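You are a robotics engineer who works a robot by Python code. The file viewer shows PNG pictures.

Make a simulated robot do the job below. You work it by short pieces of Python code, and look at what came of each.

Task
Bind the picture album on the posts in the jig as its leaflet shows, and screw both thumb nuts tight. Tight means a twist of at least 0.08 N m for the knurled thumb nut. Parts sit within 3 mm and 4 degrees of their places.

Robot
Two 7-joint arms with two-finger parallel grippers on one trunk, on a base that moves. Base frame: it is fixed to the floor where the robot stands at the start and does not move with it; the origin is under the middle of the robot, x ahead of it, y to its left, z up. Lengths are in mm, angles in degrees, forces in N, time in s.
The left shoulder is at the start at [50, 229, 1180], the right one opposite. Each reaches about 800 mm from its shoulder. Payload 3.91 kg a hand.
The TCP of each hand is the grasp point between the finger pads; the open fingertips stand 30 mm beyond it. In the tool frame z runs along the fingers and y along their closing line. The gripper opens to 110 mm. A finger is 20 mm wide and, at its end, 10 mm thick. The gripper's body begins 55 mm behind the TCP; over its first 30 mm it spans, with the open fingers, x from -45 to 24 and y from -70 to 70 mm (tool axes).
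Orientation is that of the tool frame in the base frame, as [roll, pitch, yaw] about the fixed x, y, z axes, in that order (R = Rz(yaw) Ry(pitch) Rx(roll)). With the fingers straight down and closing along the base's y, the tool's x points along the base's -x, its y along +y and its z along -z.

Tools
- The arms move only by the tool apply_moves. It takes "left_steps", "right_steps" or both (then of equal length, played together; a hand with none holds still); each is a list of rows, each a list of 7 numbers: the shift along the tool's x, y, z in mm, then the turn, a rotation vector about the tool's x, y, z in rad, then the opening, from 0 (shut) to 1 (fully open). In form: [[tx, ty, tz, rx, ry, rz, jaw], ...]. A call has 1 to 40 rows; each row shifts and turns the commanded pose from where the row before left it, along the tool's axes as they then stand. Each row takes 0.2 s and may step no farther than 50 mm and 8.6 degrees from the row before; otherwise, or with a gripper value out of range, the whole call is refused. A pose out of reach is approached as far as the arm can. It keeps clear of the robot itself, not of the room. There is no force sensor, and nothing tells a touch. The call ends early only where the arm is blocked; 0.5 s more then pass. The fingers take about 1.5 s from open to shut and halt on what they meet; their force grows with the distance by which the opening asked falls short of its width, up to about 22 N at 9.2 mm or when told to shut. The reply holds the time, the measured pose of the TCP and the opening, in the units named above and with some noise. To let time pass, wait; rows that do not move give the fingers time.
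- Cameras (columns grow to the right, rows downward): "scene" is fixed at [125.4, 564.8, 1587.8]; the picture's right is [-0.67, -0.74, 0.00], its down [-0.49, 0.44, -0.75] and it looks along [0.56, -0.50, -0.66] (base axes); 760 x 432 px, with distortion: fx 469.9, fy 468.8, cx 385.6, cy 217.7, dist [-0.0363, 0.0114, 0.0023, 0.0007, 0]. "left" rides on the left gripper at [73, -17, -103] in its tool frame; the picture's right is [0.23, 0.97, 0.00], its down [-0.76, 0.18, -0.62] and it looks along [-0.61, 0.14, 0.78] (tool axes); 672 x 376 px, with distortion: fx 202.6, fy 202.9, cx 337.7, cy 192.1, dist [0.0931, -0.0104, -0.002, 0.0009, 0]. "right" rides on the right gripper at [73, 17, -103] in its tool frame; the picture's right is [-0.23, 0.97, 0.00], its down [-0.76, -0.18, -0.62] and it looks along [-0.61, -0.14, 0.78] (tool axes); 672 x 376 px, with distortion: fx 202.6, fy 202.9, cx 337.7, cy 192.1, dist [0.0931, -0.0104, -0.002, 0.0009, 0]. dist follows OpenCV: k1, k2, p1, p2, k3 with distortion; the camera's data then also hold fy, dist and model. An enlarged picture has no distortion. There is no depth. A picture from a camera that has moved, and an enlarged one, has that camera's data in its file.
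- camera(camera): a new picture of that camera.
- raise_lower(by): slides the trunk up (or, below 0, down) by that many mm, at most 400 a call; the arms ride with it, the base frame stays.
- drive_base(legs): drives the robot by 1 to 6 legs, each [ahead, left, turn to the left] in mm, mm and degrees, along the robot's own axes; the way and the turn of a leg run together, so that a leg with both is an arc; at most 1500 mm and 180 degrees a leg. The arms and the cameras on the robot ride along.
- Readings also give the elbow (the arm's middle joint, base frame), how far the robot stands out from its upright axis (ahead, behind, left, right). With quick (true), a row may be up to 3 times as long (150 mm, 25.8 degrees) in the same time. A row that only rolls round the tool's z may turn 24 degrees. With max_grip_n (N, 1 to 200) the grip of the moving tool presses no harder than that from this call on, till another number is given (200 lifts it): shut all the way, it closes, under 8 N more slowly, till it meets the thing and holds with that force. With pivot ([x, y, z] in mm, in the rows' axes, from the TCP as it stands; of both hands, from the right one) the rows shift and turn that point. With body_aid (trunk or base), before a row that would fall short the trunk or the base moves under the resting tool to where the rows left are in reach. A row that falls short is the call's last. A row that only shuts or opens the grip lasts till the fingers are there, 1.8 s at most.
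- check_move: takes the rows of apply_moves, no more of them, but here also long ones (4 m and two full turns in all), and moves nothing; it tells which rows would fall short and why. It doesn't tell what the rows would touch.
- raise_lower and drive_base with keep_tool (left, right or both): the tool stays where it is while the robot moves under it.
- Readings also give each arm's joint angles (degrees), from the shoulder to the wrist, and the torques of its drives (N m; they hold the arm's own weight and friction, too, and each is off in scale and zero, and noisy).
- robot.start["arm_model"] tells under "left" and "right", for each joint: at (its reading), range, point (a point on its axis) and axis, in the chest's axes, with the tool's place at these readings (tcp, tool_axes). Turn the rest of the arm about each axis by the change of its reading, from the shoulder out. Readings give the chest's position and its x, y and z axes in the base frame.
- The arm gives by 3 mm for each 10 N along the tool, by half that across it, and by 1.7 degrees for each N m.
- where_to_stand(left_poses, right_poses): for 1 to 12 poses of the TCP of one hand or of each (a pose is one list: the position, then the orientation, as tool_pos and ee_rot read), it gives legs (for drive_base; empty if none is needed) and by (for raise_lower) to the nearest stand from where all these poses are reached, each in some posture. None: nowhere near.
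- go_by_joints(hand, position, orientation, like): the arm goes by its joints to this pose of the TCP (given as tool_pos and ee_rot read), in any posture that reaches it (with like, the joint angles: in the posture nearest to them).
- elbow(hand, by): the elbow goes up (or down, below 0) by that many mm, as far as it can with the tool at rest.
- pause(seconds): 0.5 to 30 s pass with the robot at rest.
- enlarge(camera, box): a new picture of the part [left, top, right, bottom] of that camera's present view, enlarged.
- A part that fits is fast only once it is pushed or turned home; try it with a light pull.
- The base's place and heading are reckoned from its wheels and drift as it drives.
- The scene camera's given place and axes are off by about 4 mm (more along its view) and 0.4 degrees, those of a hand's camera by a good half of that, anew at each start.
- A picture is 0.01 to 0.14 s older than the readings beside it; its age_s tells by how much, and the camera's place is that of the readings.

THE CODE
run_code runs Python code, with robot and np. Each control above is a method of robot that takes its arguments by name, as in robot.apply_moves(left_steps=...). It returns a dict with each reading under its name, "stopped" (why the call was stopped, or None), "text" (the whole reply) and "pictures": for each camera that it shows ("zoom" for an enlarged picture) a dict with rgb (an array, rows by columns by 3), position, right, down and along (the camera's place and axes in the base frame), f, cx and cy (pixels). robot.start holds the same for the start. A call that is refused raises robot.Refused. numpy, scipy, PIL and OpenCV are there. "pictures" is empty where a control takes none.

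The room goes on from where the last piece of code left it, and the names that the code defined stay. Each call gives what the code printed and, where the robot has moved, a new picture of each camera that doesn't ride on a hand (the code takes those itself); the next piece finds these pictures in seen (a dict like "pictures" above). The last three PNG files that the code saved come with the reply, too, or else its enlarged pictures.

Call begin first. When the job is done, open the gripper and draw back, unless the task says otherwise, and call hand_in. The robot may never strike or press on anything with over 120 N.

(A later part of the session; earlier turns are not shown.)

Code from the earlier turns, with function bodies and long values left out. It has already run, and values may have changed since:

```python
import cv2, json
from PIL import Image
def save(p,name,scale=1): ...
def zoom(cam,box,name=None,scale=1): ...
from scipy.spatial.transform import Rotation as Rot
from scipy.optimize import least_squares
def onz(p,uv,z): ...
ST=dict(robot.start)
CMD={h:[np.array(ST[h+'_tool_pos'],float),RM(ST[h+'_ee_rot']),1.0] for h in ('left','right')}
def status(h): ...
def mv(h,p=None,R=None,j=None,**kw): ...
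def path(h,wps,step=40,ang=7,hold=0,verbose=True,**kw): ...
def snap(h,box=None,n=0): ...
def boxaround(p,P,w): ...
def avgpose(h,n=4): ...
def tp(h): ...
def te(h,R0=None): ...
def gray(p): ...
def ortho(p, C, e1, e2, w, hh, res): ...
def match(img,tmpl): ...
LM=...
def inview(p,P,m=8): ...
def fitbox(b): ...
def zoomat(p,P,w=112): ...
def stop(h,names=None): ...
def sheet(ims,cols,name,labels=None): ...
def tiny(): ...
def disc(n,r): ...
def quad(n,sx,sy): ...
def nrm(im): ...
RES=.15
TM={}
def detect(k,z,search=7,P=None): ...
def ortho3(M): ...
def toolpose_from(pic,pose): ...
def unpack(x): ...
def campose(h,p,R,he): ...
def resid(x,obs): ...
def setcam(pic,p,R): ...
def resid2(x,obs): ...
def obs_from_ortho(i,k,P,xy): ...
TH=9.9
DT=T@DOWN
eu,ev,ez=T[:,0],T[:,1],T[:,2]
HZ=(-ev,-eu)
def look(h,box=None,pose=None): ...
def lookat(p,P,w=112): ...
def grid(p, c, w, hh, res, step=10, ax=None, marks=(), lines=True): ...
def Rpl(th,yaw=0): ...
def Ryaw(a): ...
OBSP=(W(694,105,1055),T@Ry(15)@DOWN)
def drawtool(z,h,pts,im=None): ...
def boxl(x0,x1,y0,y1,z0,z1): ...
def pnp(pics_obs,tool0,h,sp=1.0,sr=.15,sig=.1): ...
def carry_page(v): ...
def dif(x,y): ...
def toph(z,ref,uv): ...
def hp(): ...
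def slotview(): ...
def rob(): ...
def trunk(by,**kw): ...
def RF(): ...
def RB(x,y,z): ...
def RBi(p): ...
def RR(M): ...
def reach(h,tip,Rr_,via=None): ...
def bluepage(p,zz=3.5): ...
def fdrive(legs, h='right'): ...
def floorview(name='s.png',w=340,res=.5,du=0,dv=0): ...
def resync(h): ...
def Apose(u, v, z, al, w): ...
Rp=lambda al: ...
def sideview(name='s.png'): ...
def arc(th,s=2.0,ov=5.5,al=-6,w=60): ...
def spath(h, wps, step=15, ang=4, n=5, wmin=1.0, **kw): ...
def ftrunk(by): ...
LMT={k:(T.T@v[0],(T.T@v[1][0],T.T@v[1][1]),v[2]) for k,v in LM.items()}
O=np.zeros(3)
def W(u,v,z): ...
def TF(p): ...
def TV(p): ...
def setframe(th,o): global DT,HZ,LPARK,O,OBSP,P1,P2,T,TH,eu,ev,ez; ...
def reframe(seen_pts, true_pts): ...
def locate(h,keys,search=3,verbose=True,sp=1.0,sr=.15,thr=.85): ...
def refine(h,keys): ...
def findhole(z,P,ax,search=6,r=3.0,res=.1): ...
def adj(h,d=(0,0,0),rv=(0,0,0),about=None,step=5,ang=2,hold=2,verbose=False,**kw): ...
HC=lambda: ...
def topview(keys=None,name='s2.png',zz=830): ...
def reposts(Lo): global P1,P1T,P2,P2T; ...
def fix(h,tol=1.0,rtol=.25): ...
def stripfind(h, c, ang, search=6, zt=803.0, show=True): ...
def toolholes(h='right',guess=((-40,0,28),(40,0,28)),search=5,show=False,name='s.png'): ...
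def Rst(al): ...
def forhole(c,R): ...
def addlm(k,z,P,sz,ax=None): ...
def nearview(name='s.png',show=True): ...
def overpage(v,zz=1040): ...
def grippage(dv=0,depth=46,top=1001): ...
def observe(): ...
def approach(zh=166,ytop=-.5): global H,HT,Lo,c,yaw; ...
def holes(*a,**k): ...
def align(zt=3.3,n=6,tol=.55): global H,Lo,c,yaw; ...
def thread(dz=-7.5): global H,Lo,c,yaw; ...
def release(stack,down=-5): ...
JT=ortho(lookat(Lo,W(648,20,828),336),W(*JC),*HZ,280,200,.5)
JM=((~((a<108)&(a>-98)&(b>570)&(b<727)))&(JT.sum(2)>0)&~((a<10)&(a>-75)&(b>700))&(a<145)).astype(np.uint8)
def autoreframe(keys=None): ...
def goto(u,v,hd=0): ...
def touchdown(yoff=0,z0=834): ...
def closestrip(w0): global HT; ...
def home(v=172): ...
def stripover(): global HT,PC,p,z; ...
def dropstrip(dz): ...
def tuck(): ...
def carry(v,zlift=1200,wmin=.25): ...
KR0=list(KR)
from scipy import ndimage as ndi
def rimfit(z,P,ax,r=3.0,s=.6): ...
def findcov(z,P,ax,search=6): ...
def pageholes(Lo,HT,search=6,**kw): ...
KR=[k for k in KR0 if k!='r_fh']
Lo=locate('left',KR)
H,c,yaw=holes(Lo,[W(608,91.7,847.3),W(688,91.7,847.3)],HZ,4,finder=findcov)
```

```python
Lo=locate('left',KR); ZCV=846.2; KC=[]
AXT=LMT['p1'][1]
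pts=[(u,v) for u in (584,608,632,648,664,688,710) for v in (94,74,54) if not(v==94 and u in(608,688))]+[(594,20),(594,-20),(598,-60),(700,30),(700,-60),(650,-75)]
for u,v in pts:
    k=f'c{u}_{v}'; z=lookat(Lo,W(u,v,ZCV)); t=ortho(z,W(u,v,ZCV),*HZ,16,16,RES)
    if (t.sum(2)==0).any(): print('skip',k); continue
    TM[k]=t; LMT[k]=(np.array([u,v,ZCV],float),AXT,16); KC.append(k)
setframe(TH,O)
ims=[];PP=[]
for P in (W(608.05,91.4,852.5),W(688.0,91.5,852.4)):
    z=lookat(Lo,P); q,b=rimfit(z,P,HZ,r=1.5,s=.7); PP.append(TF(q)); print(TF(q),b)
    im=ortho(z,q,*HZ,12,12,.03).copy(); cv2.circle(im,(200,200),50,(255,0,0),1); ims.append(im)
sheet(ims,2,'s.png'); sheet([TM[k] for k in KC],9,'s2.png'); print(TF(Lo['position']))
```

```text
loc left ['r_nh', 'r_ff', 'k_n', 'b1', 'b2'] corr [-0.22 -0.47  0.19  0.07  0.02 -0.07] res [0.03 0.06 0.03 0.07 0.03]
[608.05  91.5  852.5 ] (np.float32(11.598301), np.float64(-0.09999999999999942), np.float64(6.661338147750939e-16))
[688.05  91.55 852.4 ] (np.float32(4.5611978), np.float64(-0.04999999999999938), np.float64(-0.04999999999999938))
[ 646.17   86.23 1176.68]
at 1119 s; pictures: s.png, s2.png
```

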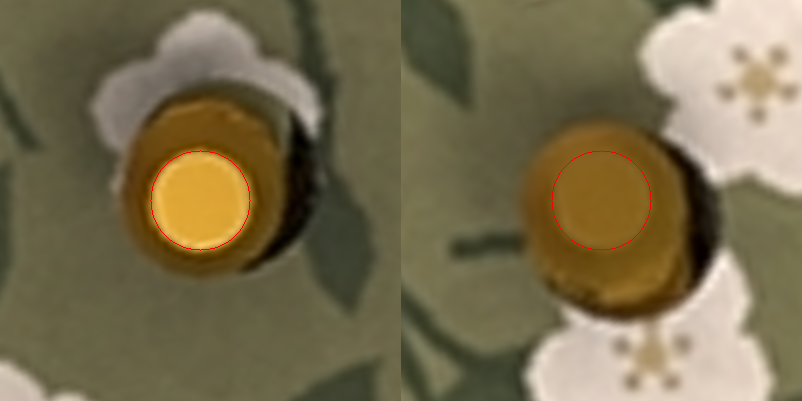

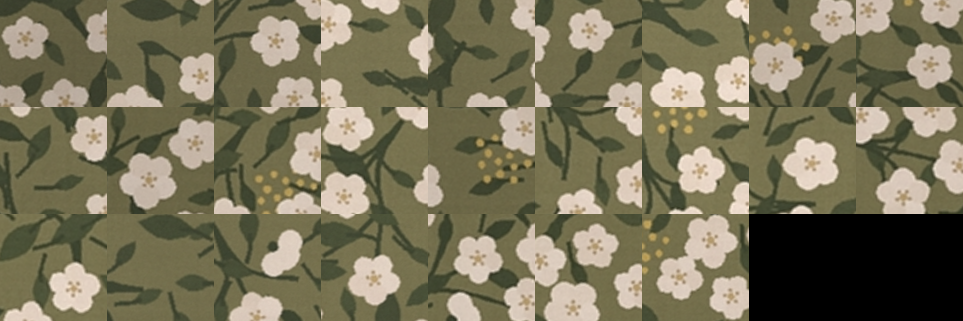

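```python
P1T,P2T=PP[0].copy(),PP[1].copy()
LMT['p1']=(P1T,)+LMT['p1'][1:]; LMT['p2']=(P2T,)+LMT['p2'][1:]; setframe(TH,O)
resync('right'); resync('left'); tuck()
mv('right',RB(420,-229,1080),DT,verbose=False)
goto(225,-560)
print([ (k,ST[k]) for k in ST if 'stand' in k or 'out' in k])
```

```text
None (array([ 226.61, -579.63]), np.float64(-0.12869972543981767)) 1182.1
t=1137.2 right pos [ 743.8 -737.7 1079.3] rot [ 179.8    0.1 -176.5] w 109.7 err [ 0.83 -0.32 -0.7 ] [ 0.21 -0.09  0.05] stop None
[('stands out', [467.0, 295.0, 598.0, 531.0]), ("left joints allow a turn about the tool's z of", [220.0, -120.0]), ("right joints allow a turn about the tool's z of", [300.0, -50.0]), ('left hand out of reach, approached as far as the arm can', 'row 14 (row 14: joint 1, 2 at its end (1 is at the shoulder); short by 15.0 mm and 0.0 degrees)')]
at 1137 s; pictures: scene
```

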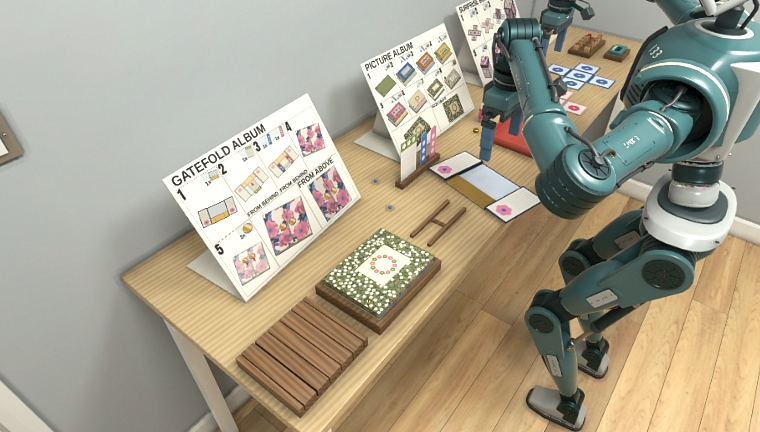

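```python
resync('right'); mv('right',W(730,-690,1020),DT,j=40/110,step=25)
p=look('right'); Image.fromarray(p['rgb']).save('s.png')
z=lookat(p,W(798,-696,807),150); save(z,'s2.png',1)
z2=lookat(p,W(930,-700,950),300); save(z2,'z1.png',1)
```

```text
t=1139.1 right pos [ 817.7 -613.3 1021. ] rot [ 179.9   -0.3 -175. ] w 40.1 err [1.19 0.51 1.  ] [0.07 0.31 0.07] stop None
at 1139 s; pictures: scene, s.png, s2.png, z1.png
```

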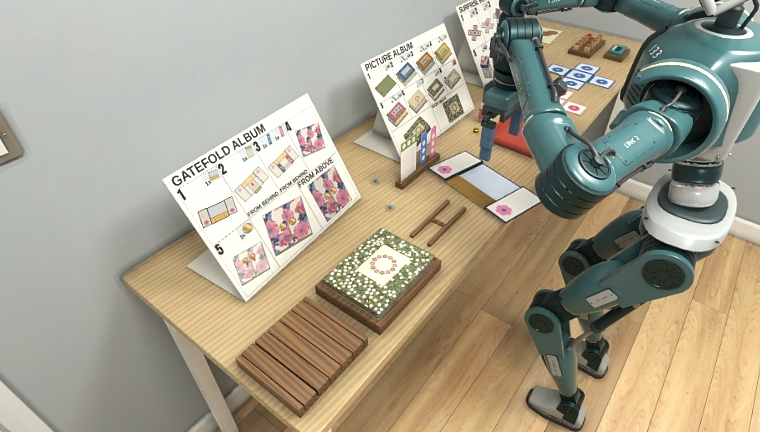

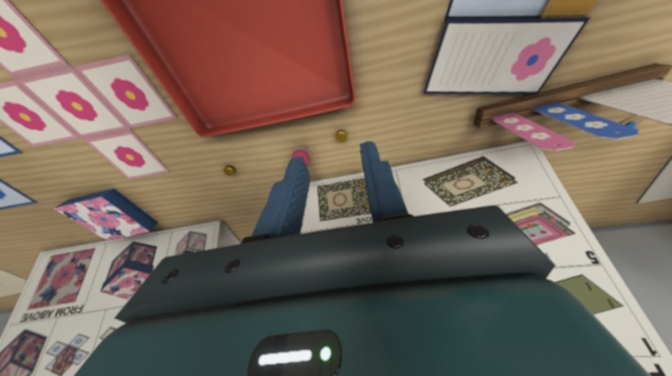

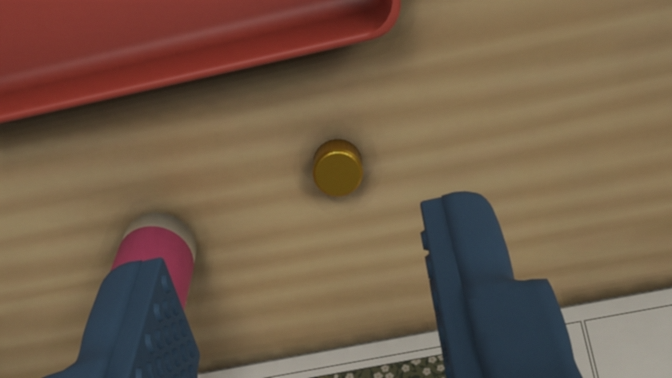

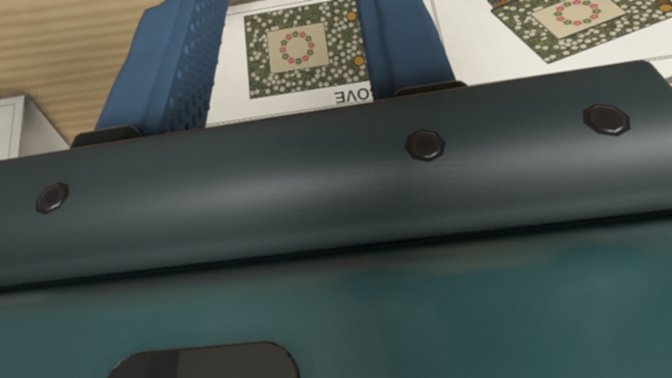

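```python
def brass(im):
    f=im.astype(np.float32)+1; return np.clip((0.5-f[...,2]/f[...,0])/.2,0,1)*(f[...,1]/f[...,0]>.5)
zA=z
Image.fromarray(grid(p,(810,-790,801),320,160,.4,20)).save('s2.png')
print(TF(onz(z,(338,171),812)))
NA=TF(onz(z,(338,171),812))
mv('right',W(NA[0],NA[1],950),Ryaw(-70),step=20)
p=look('right'); zB=lookat(p,W(*NA)); zA2=zA
ims=[grid(q,(NA[0],NA[1],812),40,40,.08,5,lines=False) for q in (zA,zB)]
sheet(ims,2,'s.png'); print(TF(zA['position']),TF(zB['position']))
```

```text
[ 789.81 -694.39  812.  ]
t=1141.7 right pos [ 875.4 -612.4  950. ] rot [-179.8    0.   114.8] w 40.1 err [-1.08  0.64  0.  ] [-0.08  0.18 -0.13] stop None
[ 659.27 -670.28 1123.53] [ 783.27 -618.42 1051.68]
at 1142 s; pictures: scene, s2.png, s.png
```

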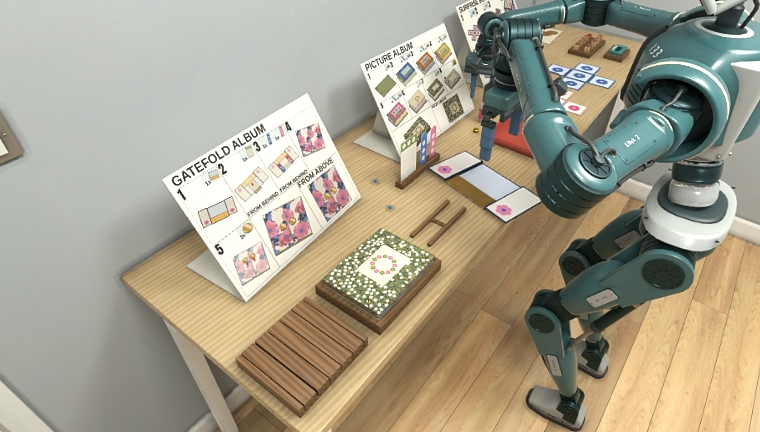

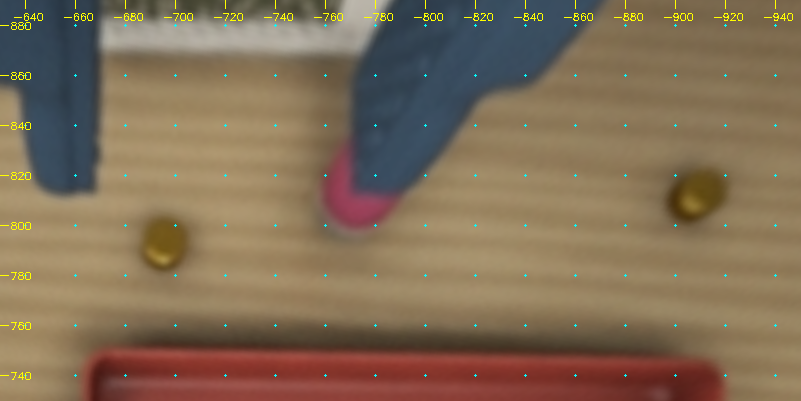

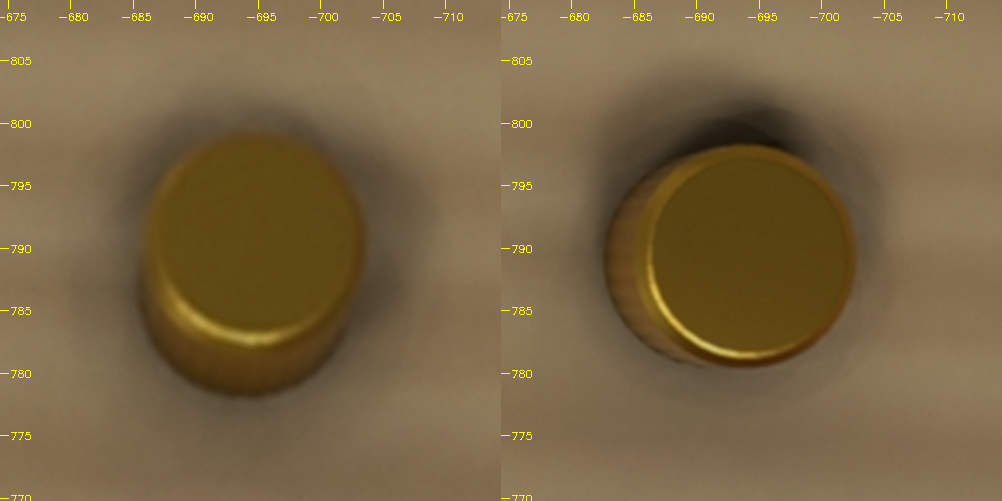

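```python
NA=np.array([789.7,-694.1,811.])
resync('right'); mv('right',W(NA[0],NA[1],865),Ryaw(-70),j=36/110,step=12,hold=1)
def toolcam(h='right'):
    p=setcam(snap(h),np.zeros(3),np.eye(3)); p['tool']=(np.zeros(3),np.eye(3)); return p
AXt=(np.array([0,1.,0]),np.array([-1.,0,0]))
pt=toolcam(); zt=look('right')['tool'][0][2]-811
z=lookat(pt,np.array([0,0,zt]),112); save(z,'s2.png',1)
im=ortho(z,np.array([0,0,zt]),*AXt,44,44,.06).copy(); n=im.shape[0]//2
cv2.circle(im,(n,n),int(8/.06),(255,0,0),1); Image.fromarray(im).save('s.png'); print(zt)
save(zoom('scene',[440,60,540,160]),'z1.png',1)
```

```text
t=1143.9 right pos [ 876.8 -614.1  864.7] rot [179.7  -0.3 114.8] w 35.7 err [ 0.45 -1.33 -0.3 ] [ 0.4  -0.15 -0.13] stop None
53.42529165646306
at 1144 s; pictures: scene, s2.png, s.png, z1.png
```

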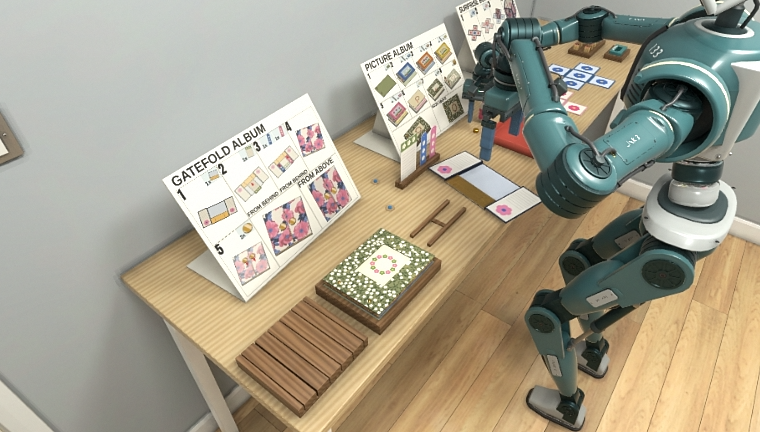

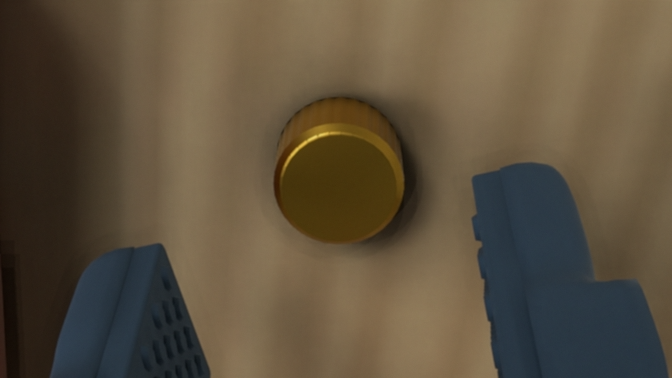

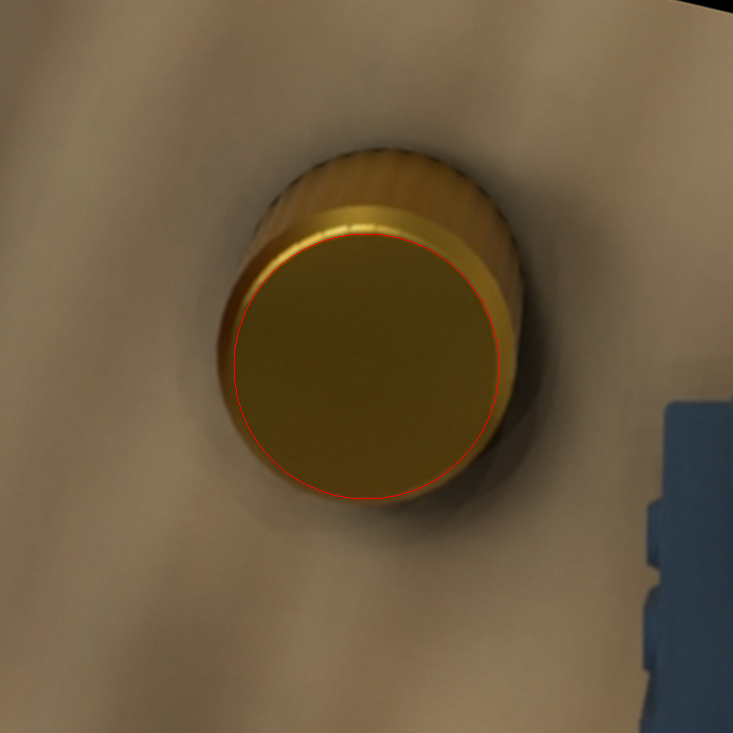

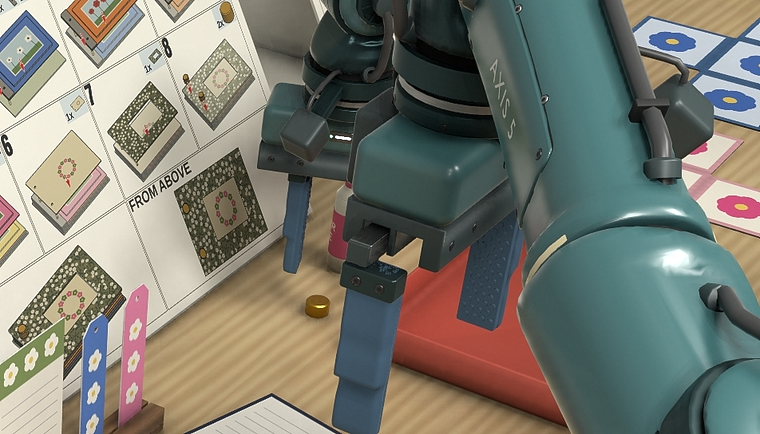

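```python
def nutcurves(P,up,R=9.,c=1.1,h=11.,o=None):
    # returns points and outward normals (3D) of the visible edges of the nut; P: centre of its top
    up=np.array(up,float); d=o-P; d=d-up*(d@up); d/=np.linalg.norm(d); e=np.cross(up,d)
    f=lambda a:(np.outer(np.cos(np.radians(a)),d)+np.outer(np.sin(np.radians(a)),e))
    n1=f(np.arange(-150,151,5.)); n2=f(np.r_[np.arange(95,266,5.)]); n3=f(np.arange(-70,71,4.))
    return [(P+n1*(R-c),n1),(P-up*c+n2*R,n2),(P-up*h+n3*R,n3)]
def drawnut(z,P,up,ax,**kw):
    o=np.array(z['position']); im=ortho(z,P,*ax,34,34,.05).copy(); n=im.shape[0]//2; nn=np.array(up,float)
    for pts,_ in nutcurves(P,up,o=o,**kw):
        for X in pts:
            Y=o+(X-o)*((P-o)@nn)/((X-o)@nn); cv2.circle(im,(int(round(n+(Y-P)@ax[0]/.05)),int(round(n+(Y-P)@ax[1]/.05))),1,(255,0,0),-1)
    return im
def topfit(z,P,ax,s=3.,r=7.9):
    im=ortho(z,P,*ax,20+2*s,20+2*s,.1).astype(np.float32); n=im.shape[0]//2
    # the flat top is evenly coloured: find the disc of least variance, then the rim
    k=disc(int(20/.1)|1,7.5/.1).astype(np.float32); k/=k.sum()
    m1=np.stack([cv2.matchTemplate(im[...,i],k,cv2.TM_CCORR) for i in range(3)],2); m2=np.stack([cv2.matchTemplate(im[...,i]**2,k,cv2.TM_CCORR) for i in range(3)],2)
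    var=(m2-m1**2).sum(2); y,x=np.unravel_index(np.argmin(var),var.shape); Q=P+ax[0]*(x-var.shape[1]//2)*.1+ax[1]*(y-var.shape[0]//2)*.1
    im=cv2.GaussianBlur(ortho(z,Q,*ax,22,22,.04).astype(np.float32),(0,0),1.5); n=im.shape[0]//2
    th=np.radians(np.arange(0,360,4.)); rr=np.arange(6.8,9.4,.02); pts=[]
    for t in th:
        pr=np.stack([ndi.map_coordinates(im[...,i],[n+rr*np.sin(t)/.04,n+rr*np.cos(t)/.04],order=1) for i in range(3)],1)
        d=np.linalg.norm(pr-pr[:8].mean(0),axis=1); j=np.argmax(d>12)
        if j>0:
            g=np.gradient(d); j2=j+np.argmax(g[j:j+10]); pts.append((rr[j2]*np.cos(t),rr[j2]*np.sin(t)))
    pts=np.array(pts); s_=least_squares(lambda x:(np.hypot(pts[:,0]-x[0],pts[:,1]-x[1])-x[2])/.05,[0,0,r],loss='cauchy')
    return Q+ax[0]*s_.x[0]+ax[1]*s_.x[1],s_.x[2],np.mean(np.abs(s_.fun)<2)
Q,r_,q_=topfit(z,np.array([0,0,zt]),AXt); print(Q,r_,q_)
resync('right'); t0=look('right')['tool'][0][2]
adj('right',(0,0,833-t0),step=5)
pt=toolcam(); tz=look('right')['tool'][0][2]; print(tz); zt=tz-812
z=lookat(pt,np.array([0,0,zt]),112); Q2,r2,q2=topfit(z,np.array([0,0,zt]),AXt); print(Q2,r2,q2)
Image.fromarray(drawnut(z,Q2,(0,0,-1),AXt)).save('s.png'); tiny(); status('right')
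```

```text
[ 0.04 -0.08 53.43] 7.94921545745891 0.6444444444444445
832.3200728607644
[ 1.29  0.1  20.32] 7.906221322293759 0.6555555555555556
t=1145.8 right pos [ 877.4 -613.8  832.9] rot [179.8  -0.3 114.8] w 35.7 err [ 0.19  0.06 -0.1 ] [ 0.04  0.15 -0.04] stop None
at 1146 s; pictures: scene, s.png, t.png
```

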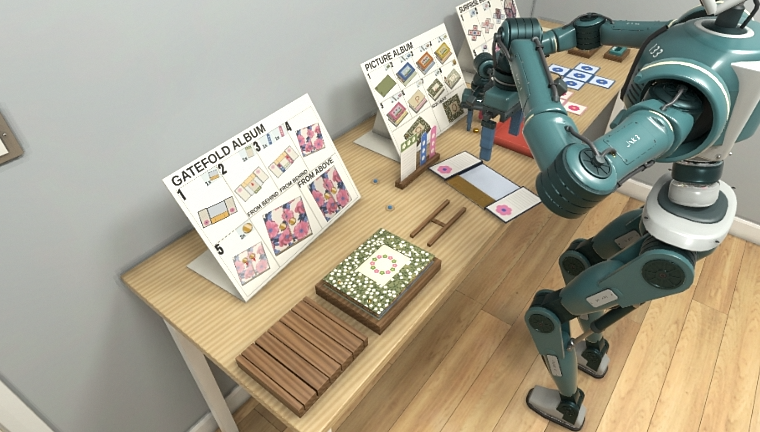

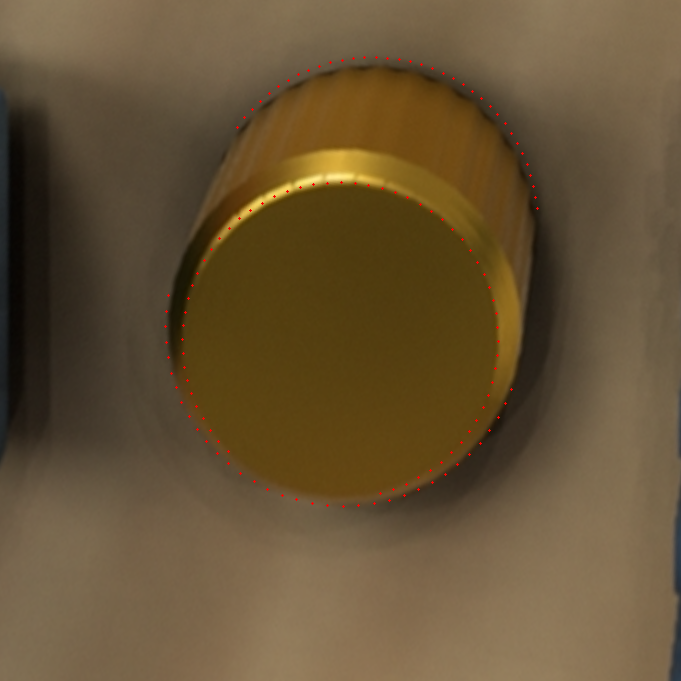

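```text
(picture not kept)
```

```python
def nutintool(zt=21.6,show=True,x0=0,y0=0):
    pt=toolcam(); P=np.array([x0,y0,zt]); z=lookat(pt,P,112); Q,r,q=topfit(z,P,AXt); o=np.array(z['position']); Q8=o+(Q-o)*8/r
    if show: Image.fromarray(drawnut(z,Q,(0,0,-1),AXt,c=1.0,h=10.)).save('s.png')
    print('nut top in tool',Q,'r',round(r,3),'q',round(q,2),'by size',Q8); return Q,Q8
path('right',[(None,None,w/110) for w in (32,28,24,21)],verbose=False)
mv('right',None,None,0.0,hold=4,max_grip_n=12)
nutintool()
adj('right',(0,0,15),step=3); status('right'); NT,NT8=nutintool()
```

```text
t=1148.4 right pos [ 877.4 -613.9  832.9] rot [179.8  -0.3 114.8] w 17.0 err [ 0.19 -0.04 -0.1 ] [ 0.04  0.15 -0.04] stop None
nut top in tool [ 0.57 -0.39 21.6 ] r 7.965 q 0.54 by size [ 0.25 -0.48 22.14]
t=1149.9 right pos [ 875.5 -612.8  849.7] rot [179.8  -0.3 114.8] w 17.0 err [-1.71  1.06  1.7 ] [ 0.04  0.15 -0.04] stop None
nut top in tool [ 0.53 -0.34 21.6 ] r 7.981 q 0.48 by size [ 0.36 -0.39 21.89]
at 1150 s; pictures: scene, s.png
```

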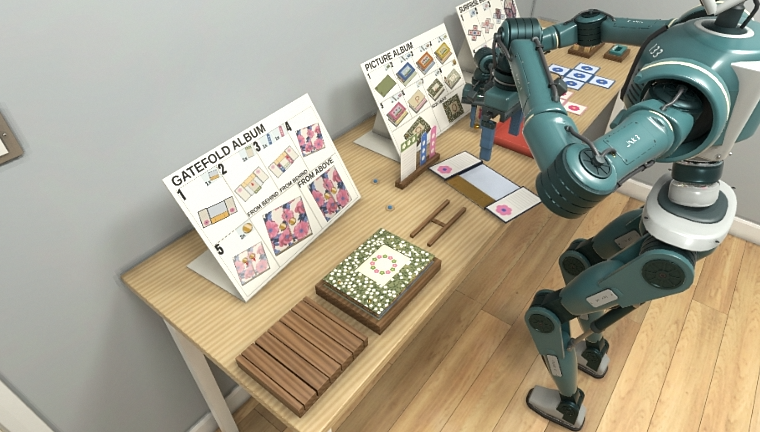

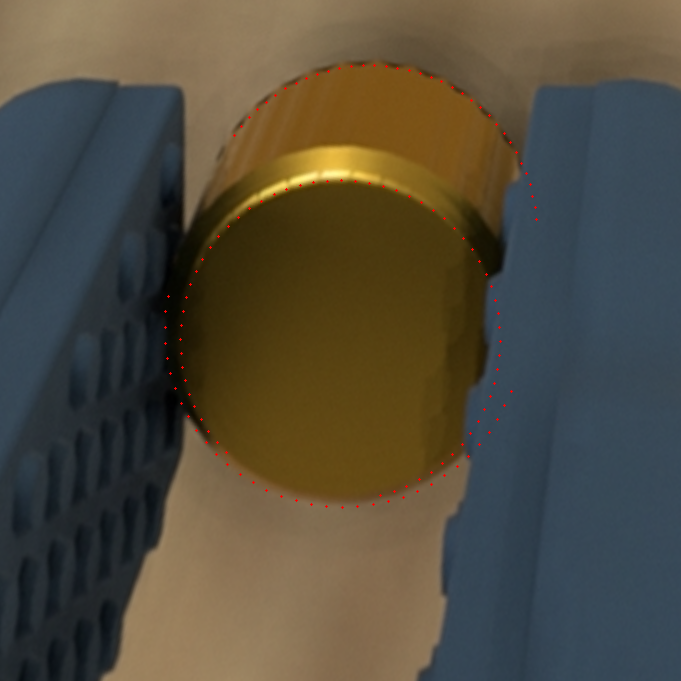

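```python
def home2(v=140):
    (u0,v0),h0=rob()
    if abs(h0)>3: fdrive([[0,0,float(-h0)]])
    goto(217,v)
    resync('left'); path('left',[(W(560,300,1100),DT),(W(694,95,1070),OBSP[1])],verbose=False)
    autoreframe(KR+KC[::3]); Lo=locate('left',KR+KC[::2]); 
    ims=[]
    for P in (P1T,P2T):
        z=lookat(Lo,W(*P)); im=ortho(z,W(*P),*HZ,24,24,.06).copy(); cv2.circle(im,(200,200),25,(255,0,0),1); ims.append(im)
    sheet(ims,2,'s.png')
    path('left',[(W(560,300,1100),DT),(RB(230,430,1100),DT)],verbose=False); return Lo
ok=spath('right',[(W(NA[0],NA[1],990),None),(RB(420,-280,1020),DT)],step=20,ang=6,n=6,wmin=15)
if ok: Lo=home2(140); print(ST['right_gripper_width'])
```

```text
w [17.0, 17.0, 17.0, 17.0]
t=1155.9 right pos [ 749.6 -788.4 1021.3] rot [-179.7    0.1 -174.5] w 17.0 err [ 0.66 -0.11  1.3 ] [-0.29 -0.13  0.57] stop None
None (array([216.2 , 137.71]), np.float64(-0.5286997254398171)) 1185.2
t=1162.6 right pos [ 671.2  -81.3 1020.8] rot [-179.7    0.  -175.7] w 17.0 err [ 0.56 -0.57  0.8 ] [-0.3  -0.02  0.14] stop None
coarse 0.7 -0.75 [ -3.14 -10.96   0.  ]
reframe -0.23 shift at pts [ 0.37 -0.84] res [0.37 0.24 0.36 0.99 1.47 0.36 0.32 0.31 0.28 0.28 0.25 0.25 0.22 0.17]
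(array([216.78, 142.2 ]), np.float64(0.4471382540716724))
loc left ['r_nh', 'r_ff', 'k_n', 'b1', 'b2', 'c584_94', 'c584_54', 'c608_54', 'c632_74', 'c648_94', 'c648_54', 'c664_74', 'c688_74', 'c710_94', 'c710_54', 'c594_-20', 'c700_30', 'c650_-75'] corr [ 0.23 -0.71 -0.57  0.11  0.03 -0.  ] res [0.03 0.1  0.03 0.08 0.04 0.01 0.02 0.02 0.02 0.01 0.01 0.01 0.02 0.01 0.02 0.02 0.02 0.01]
17.0
at 1170 s; pictures: scene, s.png
```

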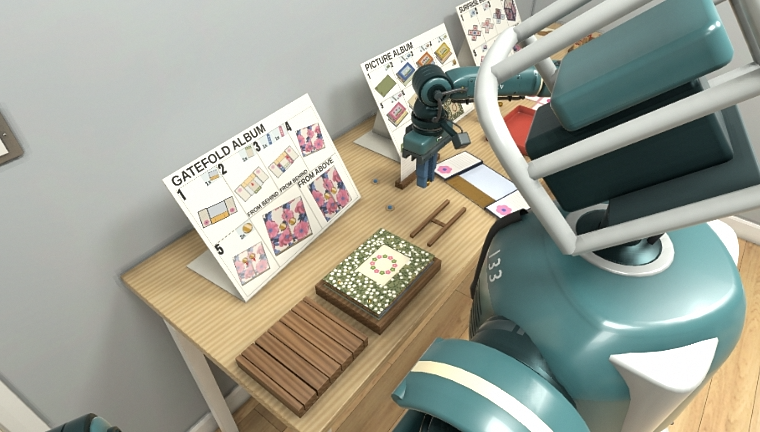

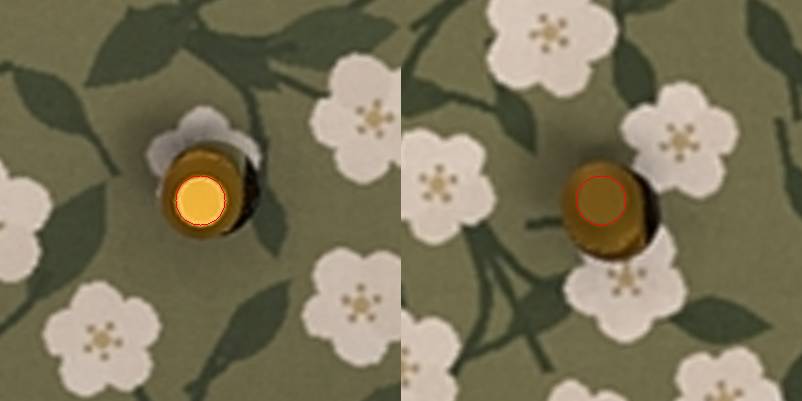

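```python
def rloc(post,nmax=10,verbose=False,search=3):
    p=look('right'); tpz,R=p['tool']; cand=[]
    for k in KC:
        P=LM[k][0]
        if not inview(p,P): continue
        # leave out patches that the fingers or the nut hide
        o=np.array(p['position']); a=R.T@(o-tpz); b=R.T@(P-tpz); hid=False; w=ST['right_gripper_width']/2
        for zz in np.arange(-60,33,4.):
            x=a+(b-a)*(zz-a[2])/(b[2]-a[2]); m=9*(zz-a[2])/(b[2]-a[2])
            if abs(x[0])<11+m and abs(x[1])<w+(11 if zz>0 else 20)+m: hid=True
        if not hid: cand.append((np.linalg.norm(LMT[k][0]-post),k))
    cand.sort(); ks=[k for _,k in cand]; ks=ks[:nmax-3]+ks[nmax-3:][::-1][:6:2]
    ob=[];kk=[]
    for k in ks:
        z=lookat(p,LM[k][0]); uv,m,Q=detect(k,z,search)
        if m>.85: ob.append((z,uv,LM[k][0])); kk.append(k)
    tool,x,e=pnp(ob,p['tool'],'right',1.5,.15,.05)
    if verbose or len(kk)<4: print('rloc',len(kk),'of',len(ks),'corr',np.r_[TV(x[:3]),TV(x[3:])],'res',e)
    q=setcam(p,*tool); q['tool']=tool; return q
def nutpos(post,verbose=True,show=True):
    global NT,NB,Lr
    Lr=rloc(post,verbose=verbose); p,R=Lr['tool']; NB=NT+[0,0,10.]
    e=TF(p+R@NB)-post; tilt=TV(R[:,2])
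    print('nut foot - post tip',e,'tilt',np.degrees(tilt[:2]),'J7',ST['right_joint angles'][6] if 'right_joint angles' in ST else '')
    if show:
        z=lookat(Lr,p+R@NB); save(z,'s.png',1)
    return e
print([k for k in ST])
NT=np.array([.45,-.35,21.8]); POST=P2T
resync('right')
ok=spath('right',[(W(660,20,960),Ryaw(30)),(W(POST[0],POST[1],852.4+31.8+12),Ryaw(55))],step=16,ang=6,n=6,wmin=15)
fix('right',.8,.15); nutintool(show=False); e=nutpos(POST)
```

```text
['stopped', 'text', 'time', 'left_tool_pos', 'left_ee_rot', 'left_gripper_width', 'left_joint angles', 'left_joint torques', 'left_elbow', 'right_tool_pos', 'right_ee_rot', 'right_gripper_width', 'right_joint angles', 'right_joint torques', 'right_elbow', 'trunk travel left (down, up)', 'robot x, y, heading', 'stands out', 'chest position', 'chest axes', 'pictures', 'arm_model', "left joints allow a turn about the tool's z of", "right joints allow a turn about the tool's z of", 'left hand out of reach, approached as far as the arm can', 'stopped in row 12 (right hand)']
w [17.0, 17.0, 17.0]
t=1175.4 right pos [705.9 149.2 896.8] rot [-179.8   -0.2 -121.2] w 17.0 err [-1.24  0.44  0.6 ] [-0.27 -0.07 -0.15] stop None
nut top in tool [ 0.62 -0.54 21.6 ] r 7.943 q 0.51 by size [ 0.11 -0.69 22.49]
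rloc 9 of 10 corr [ 0.4   0.02  0.05 -0.01 -0.01 -0.05] res [0.01 0.01 0.01 0.01 0.01 0.01 0.01 0.   0.02]
nut foot - post tip [ 1.64 -1.09 12.4 ] tilt [-0.17  0.08] J7 -167.5
at 1176 s; pictures: scene, s.png
```

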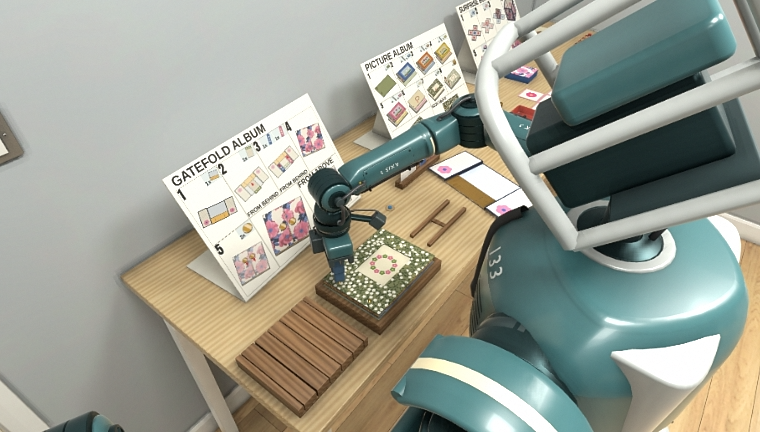

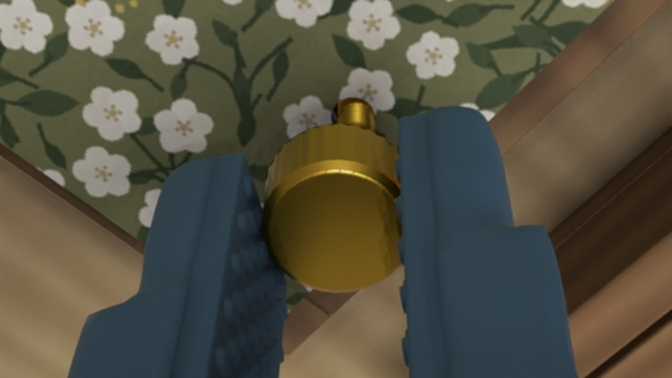

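```python
NT=np.array([.45,-.4,21.9]); NB=NT+[0,0,10.]
adj('right',(-e[0]*.8,-e[1]*.8,-9),(0,0,-10),NB,step=3,ang=3)
def servo(post,zt=2.0,tol=.3,n=8):
    for i in range(n):
        e=nutpos(post,verbose=False,show=False)
        if np.hypot(e[0],e[1])<tol and abs(e[2]-zt)<1.2: return e
        adj('right',(-e[0]*.7,-e[1]*.7,(zt-e[2])*.6),step=2)
    return nutpos(post,verbose=False,show=False)
e=servo(POST); e=nutpos(POST)
```

```text
nut foot - post tip [-0.28  0.11  3.78] tilt [-0.18  0.02] J7 -157.0
nut foot - post tip [ 0.72 -0.89  2.12] tilt [-0.15  0.03] J7 -157.3
nut foot - post tip [ 0.11 -0.23  0.97] tilt [-0.18  0.02] J7 -157.1
rloc 10 of 10 corr [ 1.15 -0.51  0.24 -0.03 -0.08 -0.11] res [0.   0.   0.02 0.02 0.02 0.02 0.02 0.02 0.01 0.  ]
nut foot - post tip [ 0.11 -0.23  0.97] tilt [-0.18  0.02] J7 -157.1
at 1179 s; pictures: scene, s.png
```

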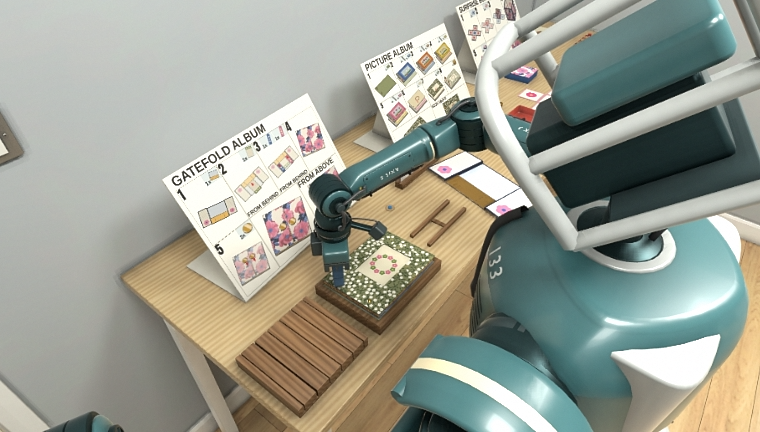

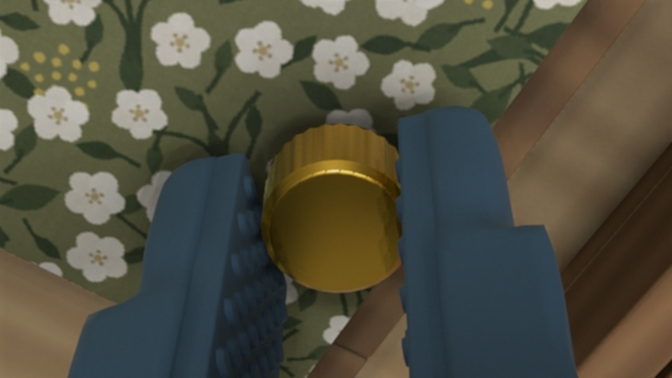

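```python
def nutshift():
    # shift of the nut's picture against the stored one, in the plane of its top (tool axes)
    pt=toolcam(); z=lookat(pt,NT,112); im=ortho(z,NT+[5,0,0],*AXt,12+6,16+6,.06)
    dx,dy,m=match(im,NTPL); return np.array([-dy*.06,dx*.06]),round(m,2)
pt=toolcam(); z=lookat(pt,NT,112); NTPL=ortho(z,NT+[5,0,0],*AXt,12,16,.06)
z0c=CMD['right'][0][2]; zc0=e[2]
for i in range(4):
    adj('right',(0,0,-1),step=1); e=nutpos(POST,verbose=False,show=(i==3))
    print('  cmd',round(zc0+CMD['right'][0][2]-z0c,2),'slip',nutshift(),ST['right_joint torques'],ST['right_gripper_width'])
```

```text
nut foot - post tip [ 0.12 -0.17  0.  ] tilt [-0.19  0.03] J7 -157.2
  cmd -0.03 slip (array([-0., -0.], dtype=float32), 1.0) [10.11, 1.11, 4.95, 1.17, 0.13, 0.03, 0.01] 17.0
nut foot - post tip [ 0.06  0.21 -1.38] tilt [-0.19  0.01] J7 -157.2
  cmd -1.03 slip (array([0.01, 0.01], dtype=float32), 0.99) [9.56, 1.39, 5.06, 0.46, -0.12, 0.11, 0.01] 17.0
nut foot - post tip [ 0.06  0.21 -1.39] tilt [-0.18 -0.01] J7 -157.2
  cmd -2.03 slip (array([0.01, 0.02], dtype=float32), 0.99) [9.34, 2.08, 5.26, 0.61, -0.17, 0.04, -0.03] 17.0
nut foot - post tip [ 0.07  0.22 -1.43] tilt [-0.14  0.04] J7 -157.2
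  cmd -3.03 slip (array([-0.01, -0.  ], dtype=float32), 0.99) [8.77, 0.92, 4.29, 0.85, -0.15, -0.12, -0.02] 17.0
at 1183 s; pictures: scene, s.png
```

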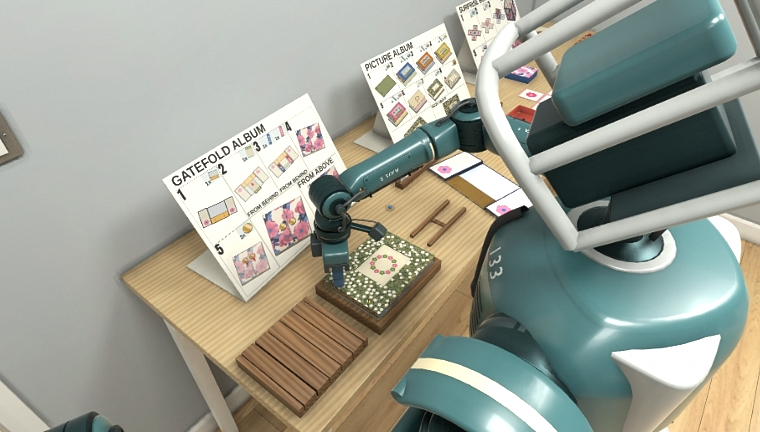

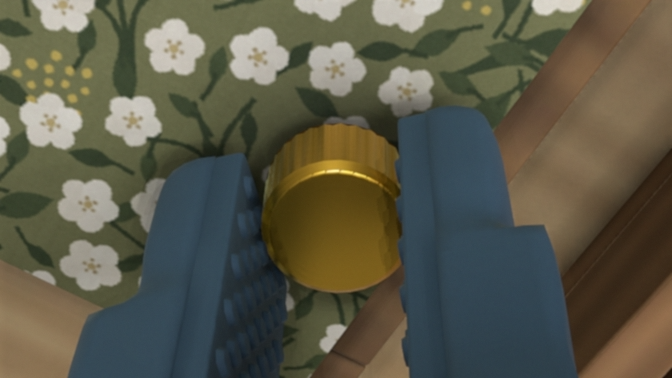

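```python
LOG=[]; TOT=0
def turn(deg,dz=0,ang=8,meas_=True,post=None):
    global TOT,e
    ok=adj('right',(0,0,dz),(0,0,-deg),np.array([NT[0],0,27.]),step=5,ang=ang,hold=0); TOT+=deg
    tq=ST['right_joint torques'][6]; j7=ST['right_joint angles'][6]
    if meas_:
        Lr=rloc(POST); p,R=Lr['tool']; s,m=nutshift(); e=TF(p+R@(NT+[0,0,10.]))-POST
        er=np.degrees(Rot.from_matrix(CMD['right'][1].T@R).as_rotvec())
        print(f"tot {TOT} foot",e,'cmdz',round(zc0+CMD['right'][0][2]-z0c,2),'slip',s,m,'J7',j7,'tq',tq,'rot err',er,'w',ST['right_gripper_width']); LOG.append((TOT,*e,tq))
    return ok
for i in range(4):
    if not turn(80): break
Lr=look('right'); save(lookat(Lr,W(*POST)),'s.png',1)
```

```text
tot 80 foot [ 0.21 -0.06 -1.6 ] cmdz -3.03 slip [-0.08  0.01] 0.79 J7 -77.3 tq 0.06 rot err [-0.18  0.26 -0.19] w 17.0
rloc 1 of 1 corr [ 0.54 -1.92 -0.11 -0.01 -0.01  0.02] res [0.]
tot 160 foot [ 0.31 -0.23 -1.29] cmdz -3.03 slip [-3. -3.] 0.19 J7 2.7 tq 0.07 rot err [ 0.05 -0.1  -0.06] w 17.0
tot 240 foot [-0.27  0.01 -1.98] cmdz -3.03 slip [ 0.15 -3.  ] 0.11 J7 81.7 tq -0.05 rot err [ 0.29 -0.27 -0.41] w 17.0
tot 320 foot [-0.08  0.24 -2.21] cmdz -3.03 slip [-0.13  0.3 ] 0.73 J7 161.4 tq 0.04 rot err [-0.04 -0.16 -0.15] w 17.0
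at 1193 s; pictures: scene, s.png
```

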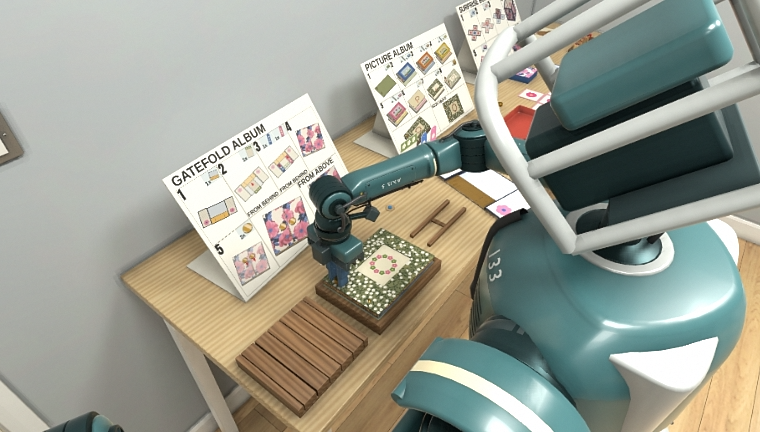

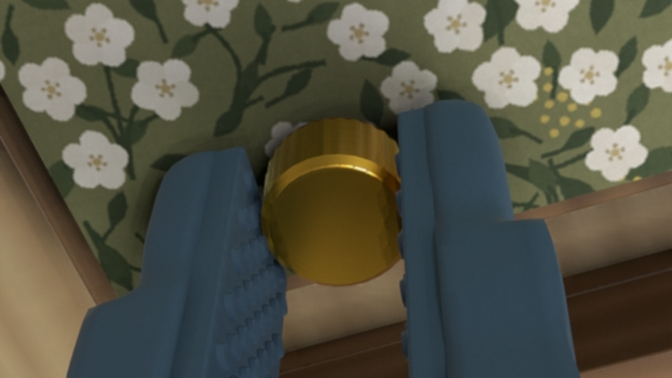

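```python
def nutabs(zfoot,show=True):
    # nut top in the table frame, from the cover pattern and the nut's picture (fingers open)
    Lr=rloc(POST); P=W(POST[0],POST[1],POST[2]+zfoot+10); z=lookat(Lr,P); Q,r,q=topfit(z,P,HZ); o=np.array(z['position'])
    d=Q-o; t=np.dot((P-o)[:2],d[:2])/np.dot(d[:2],d[:2]); X=o+d*t
    p,R=Lr['tool']
    print('free nut: foot z',round(TF(X)[2]-10-POST[2],2),'side',np.round(TV(X-P)[:2],2),'r',round(r*t,3),'q',round(q,2),'| axis-post',TF(p+R@np.array([0,-.4,31.9]))-POST)
    if show: Image.fromarray(drawnut(z,X,ez,HZ,c=1.0,h=10.)).save('s.png')
    return TF(X)[2]-10-POST[2],TF(p+R@np.array([0,-.4,31.9]))-POST
adj('right',(0,0,.8),step=1)
mv('right',None,None,26/110,hold=2)
zf,ea=nutabs(-2.2)
NT=np.array([0,-.4,21.9])
adj('right',(0,0,0),(0,0,160),step=5,ang=20,hold=0); adj('right',(0,0,0),(0,0,160),step=5,ang=20,hold=1)
zf,ea=nutabs(zf); status('right'); print(ST['right_joint angles'])
```

```text
t=1194.4 right pos [707.7 149.2 884. ] rot [179.9   0.2 -91.1] w 26.1 err [ 2.45 -0.98  1.13] [ 0.2   0.1  -0.05] stop None
free nut: foot z -1.8 side [-0.  0.] r 7.962 q 0.8 | axis-post [ 0.67 -0.27 -1.09]
free nut: foot z -1.73 side [-0.01  0.02] r 7.941 q 0.72 | axis-post [ 0.01  0.13 -0.97]
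t=1198.8 right pos [706.  149.3 883.3] rot [ 179.8    0.  -130.7] w 26.1 err [ 0.75 -0.88  0.43] [0.13 0.15 0.35] stop None
[84.3, 19.9, -101.3, 86.7, -94.7, 76.5, -157.2]
at 1199 s; pictures: scene, s.png
```

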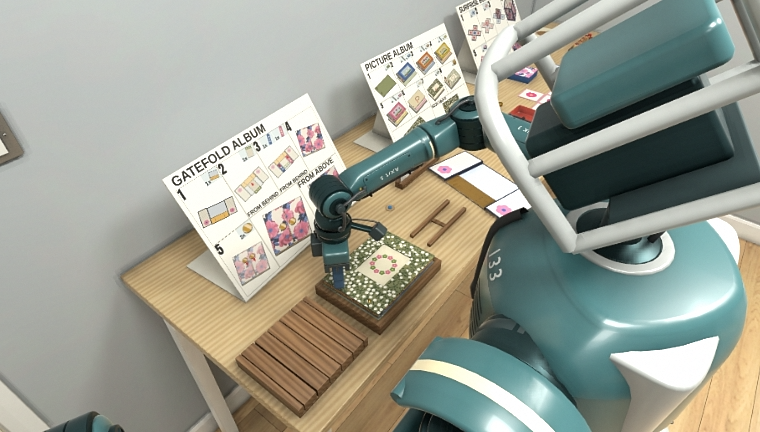

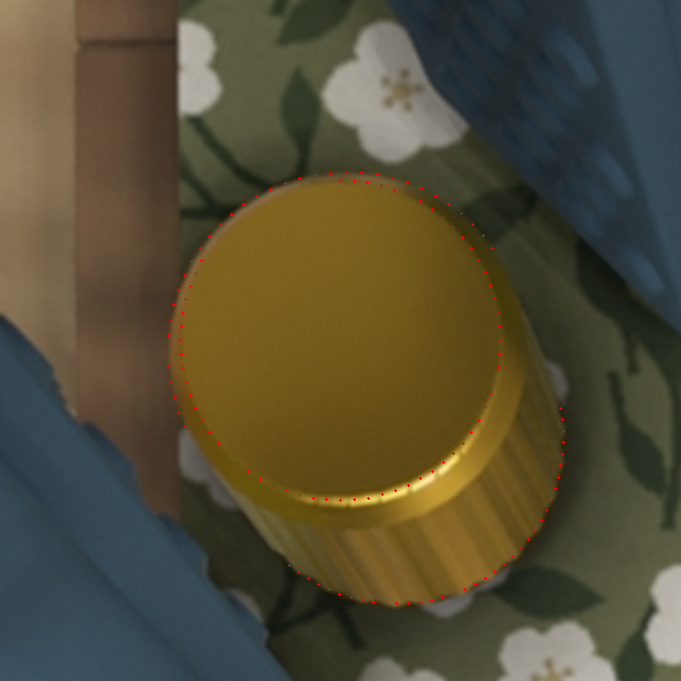

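```python
r=robot.camera(camera='right'); print([k for k in r])
def tq7(n=8):
    v=[]
    for i in range(n):
        r=robot.camera(camera='right')
        if 'right_joint torques' not in r: r=robot.pause(seconds=.5)
        v.append(r['right_joint torques'][6])
    return round(float(np.mean(v)),3),round(float(np.std(v)/np.sqrt(n)),3)
print(tq7(20))
def centre(zf,tol=.45,zfoot=31.5):
    for i in range(6):
        p,R=rloc(POST)['tool']; ea=TF(p+R@np.array([0,-.4,zfoot]))-POST-[0,0,zf]
        if np.hypot(ea[0],ea[1])<tol and abs(ea[2])<.7: break
        adj('right',-ea*.7,step=2)
    print('centred',ea,i); return np.hypot(ea[0],ea[1])<1.0 and abs(ea[2])<1.2
def stroke(F=8,chunks=(80,)*4,nq=6,follow=True):
    global TOT
    mv('right',None,None,21/110,verbose=False); mv('right',None,None,0.0,hold=3,max_grip_n=F,verbose=False); w0=ST['right_gripper_width']; out=[]; done=0
    for d in chunks:
        ok=adj('right',(0,0,-.8*d/360 if follow else 0),(0,0,-d),step=5,ang=8,hold=0); TOT+=d; done+=d
        out.append(tq7(nq)[0])
        if not ok or abs(out[-1])>.16: break
    print('stroke',done,'w',w0,ST['right_gripper_width'],'tq',out,'J7',ST['right_joint angles'][6]); return done,out
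def back(done,zf):
    mv('right',None,None,26/110,hold=2,verbose=False)
    while done>0:
        d=min(done,160); adj('right',(0,0,0),(0,0,d),step=5,ang=20,hold=0); done-=d
    adj('right',hold=1); return nutabs(zf)[0]
for k in range(2):
    if not centre(zf): break
    done,out=stroke(); zf=back(done,zf-.7)
```

```text
['stopped', 'text', 'taken', 'pictures']
(0.013, 0.006)
centred [0.04 0.12 0.14] 1
stroke 320 w 17.6 17.7 tq [-0.005, -0.032, 0.007, 0.032] J7 161.4
free nut: foot z -2.48 side [-0.01  0.02] r 7.974 q 0.75 | axis-post [-0.95 -0.92 -3.35]
centred [-0.17 -0.27  0.52] 1
stroke 320 w 17.2 17.4 tq [-0.007, 0.043, 0.008, -0.01] J7 161.1
free nut: foot z -3.06 side [ 0.   -0.01] r 7.961 q 0.68 | axis-post [ 0.66  1.25 -2.63]
at 1282 s; pictures: scene, s.png
```

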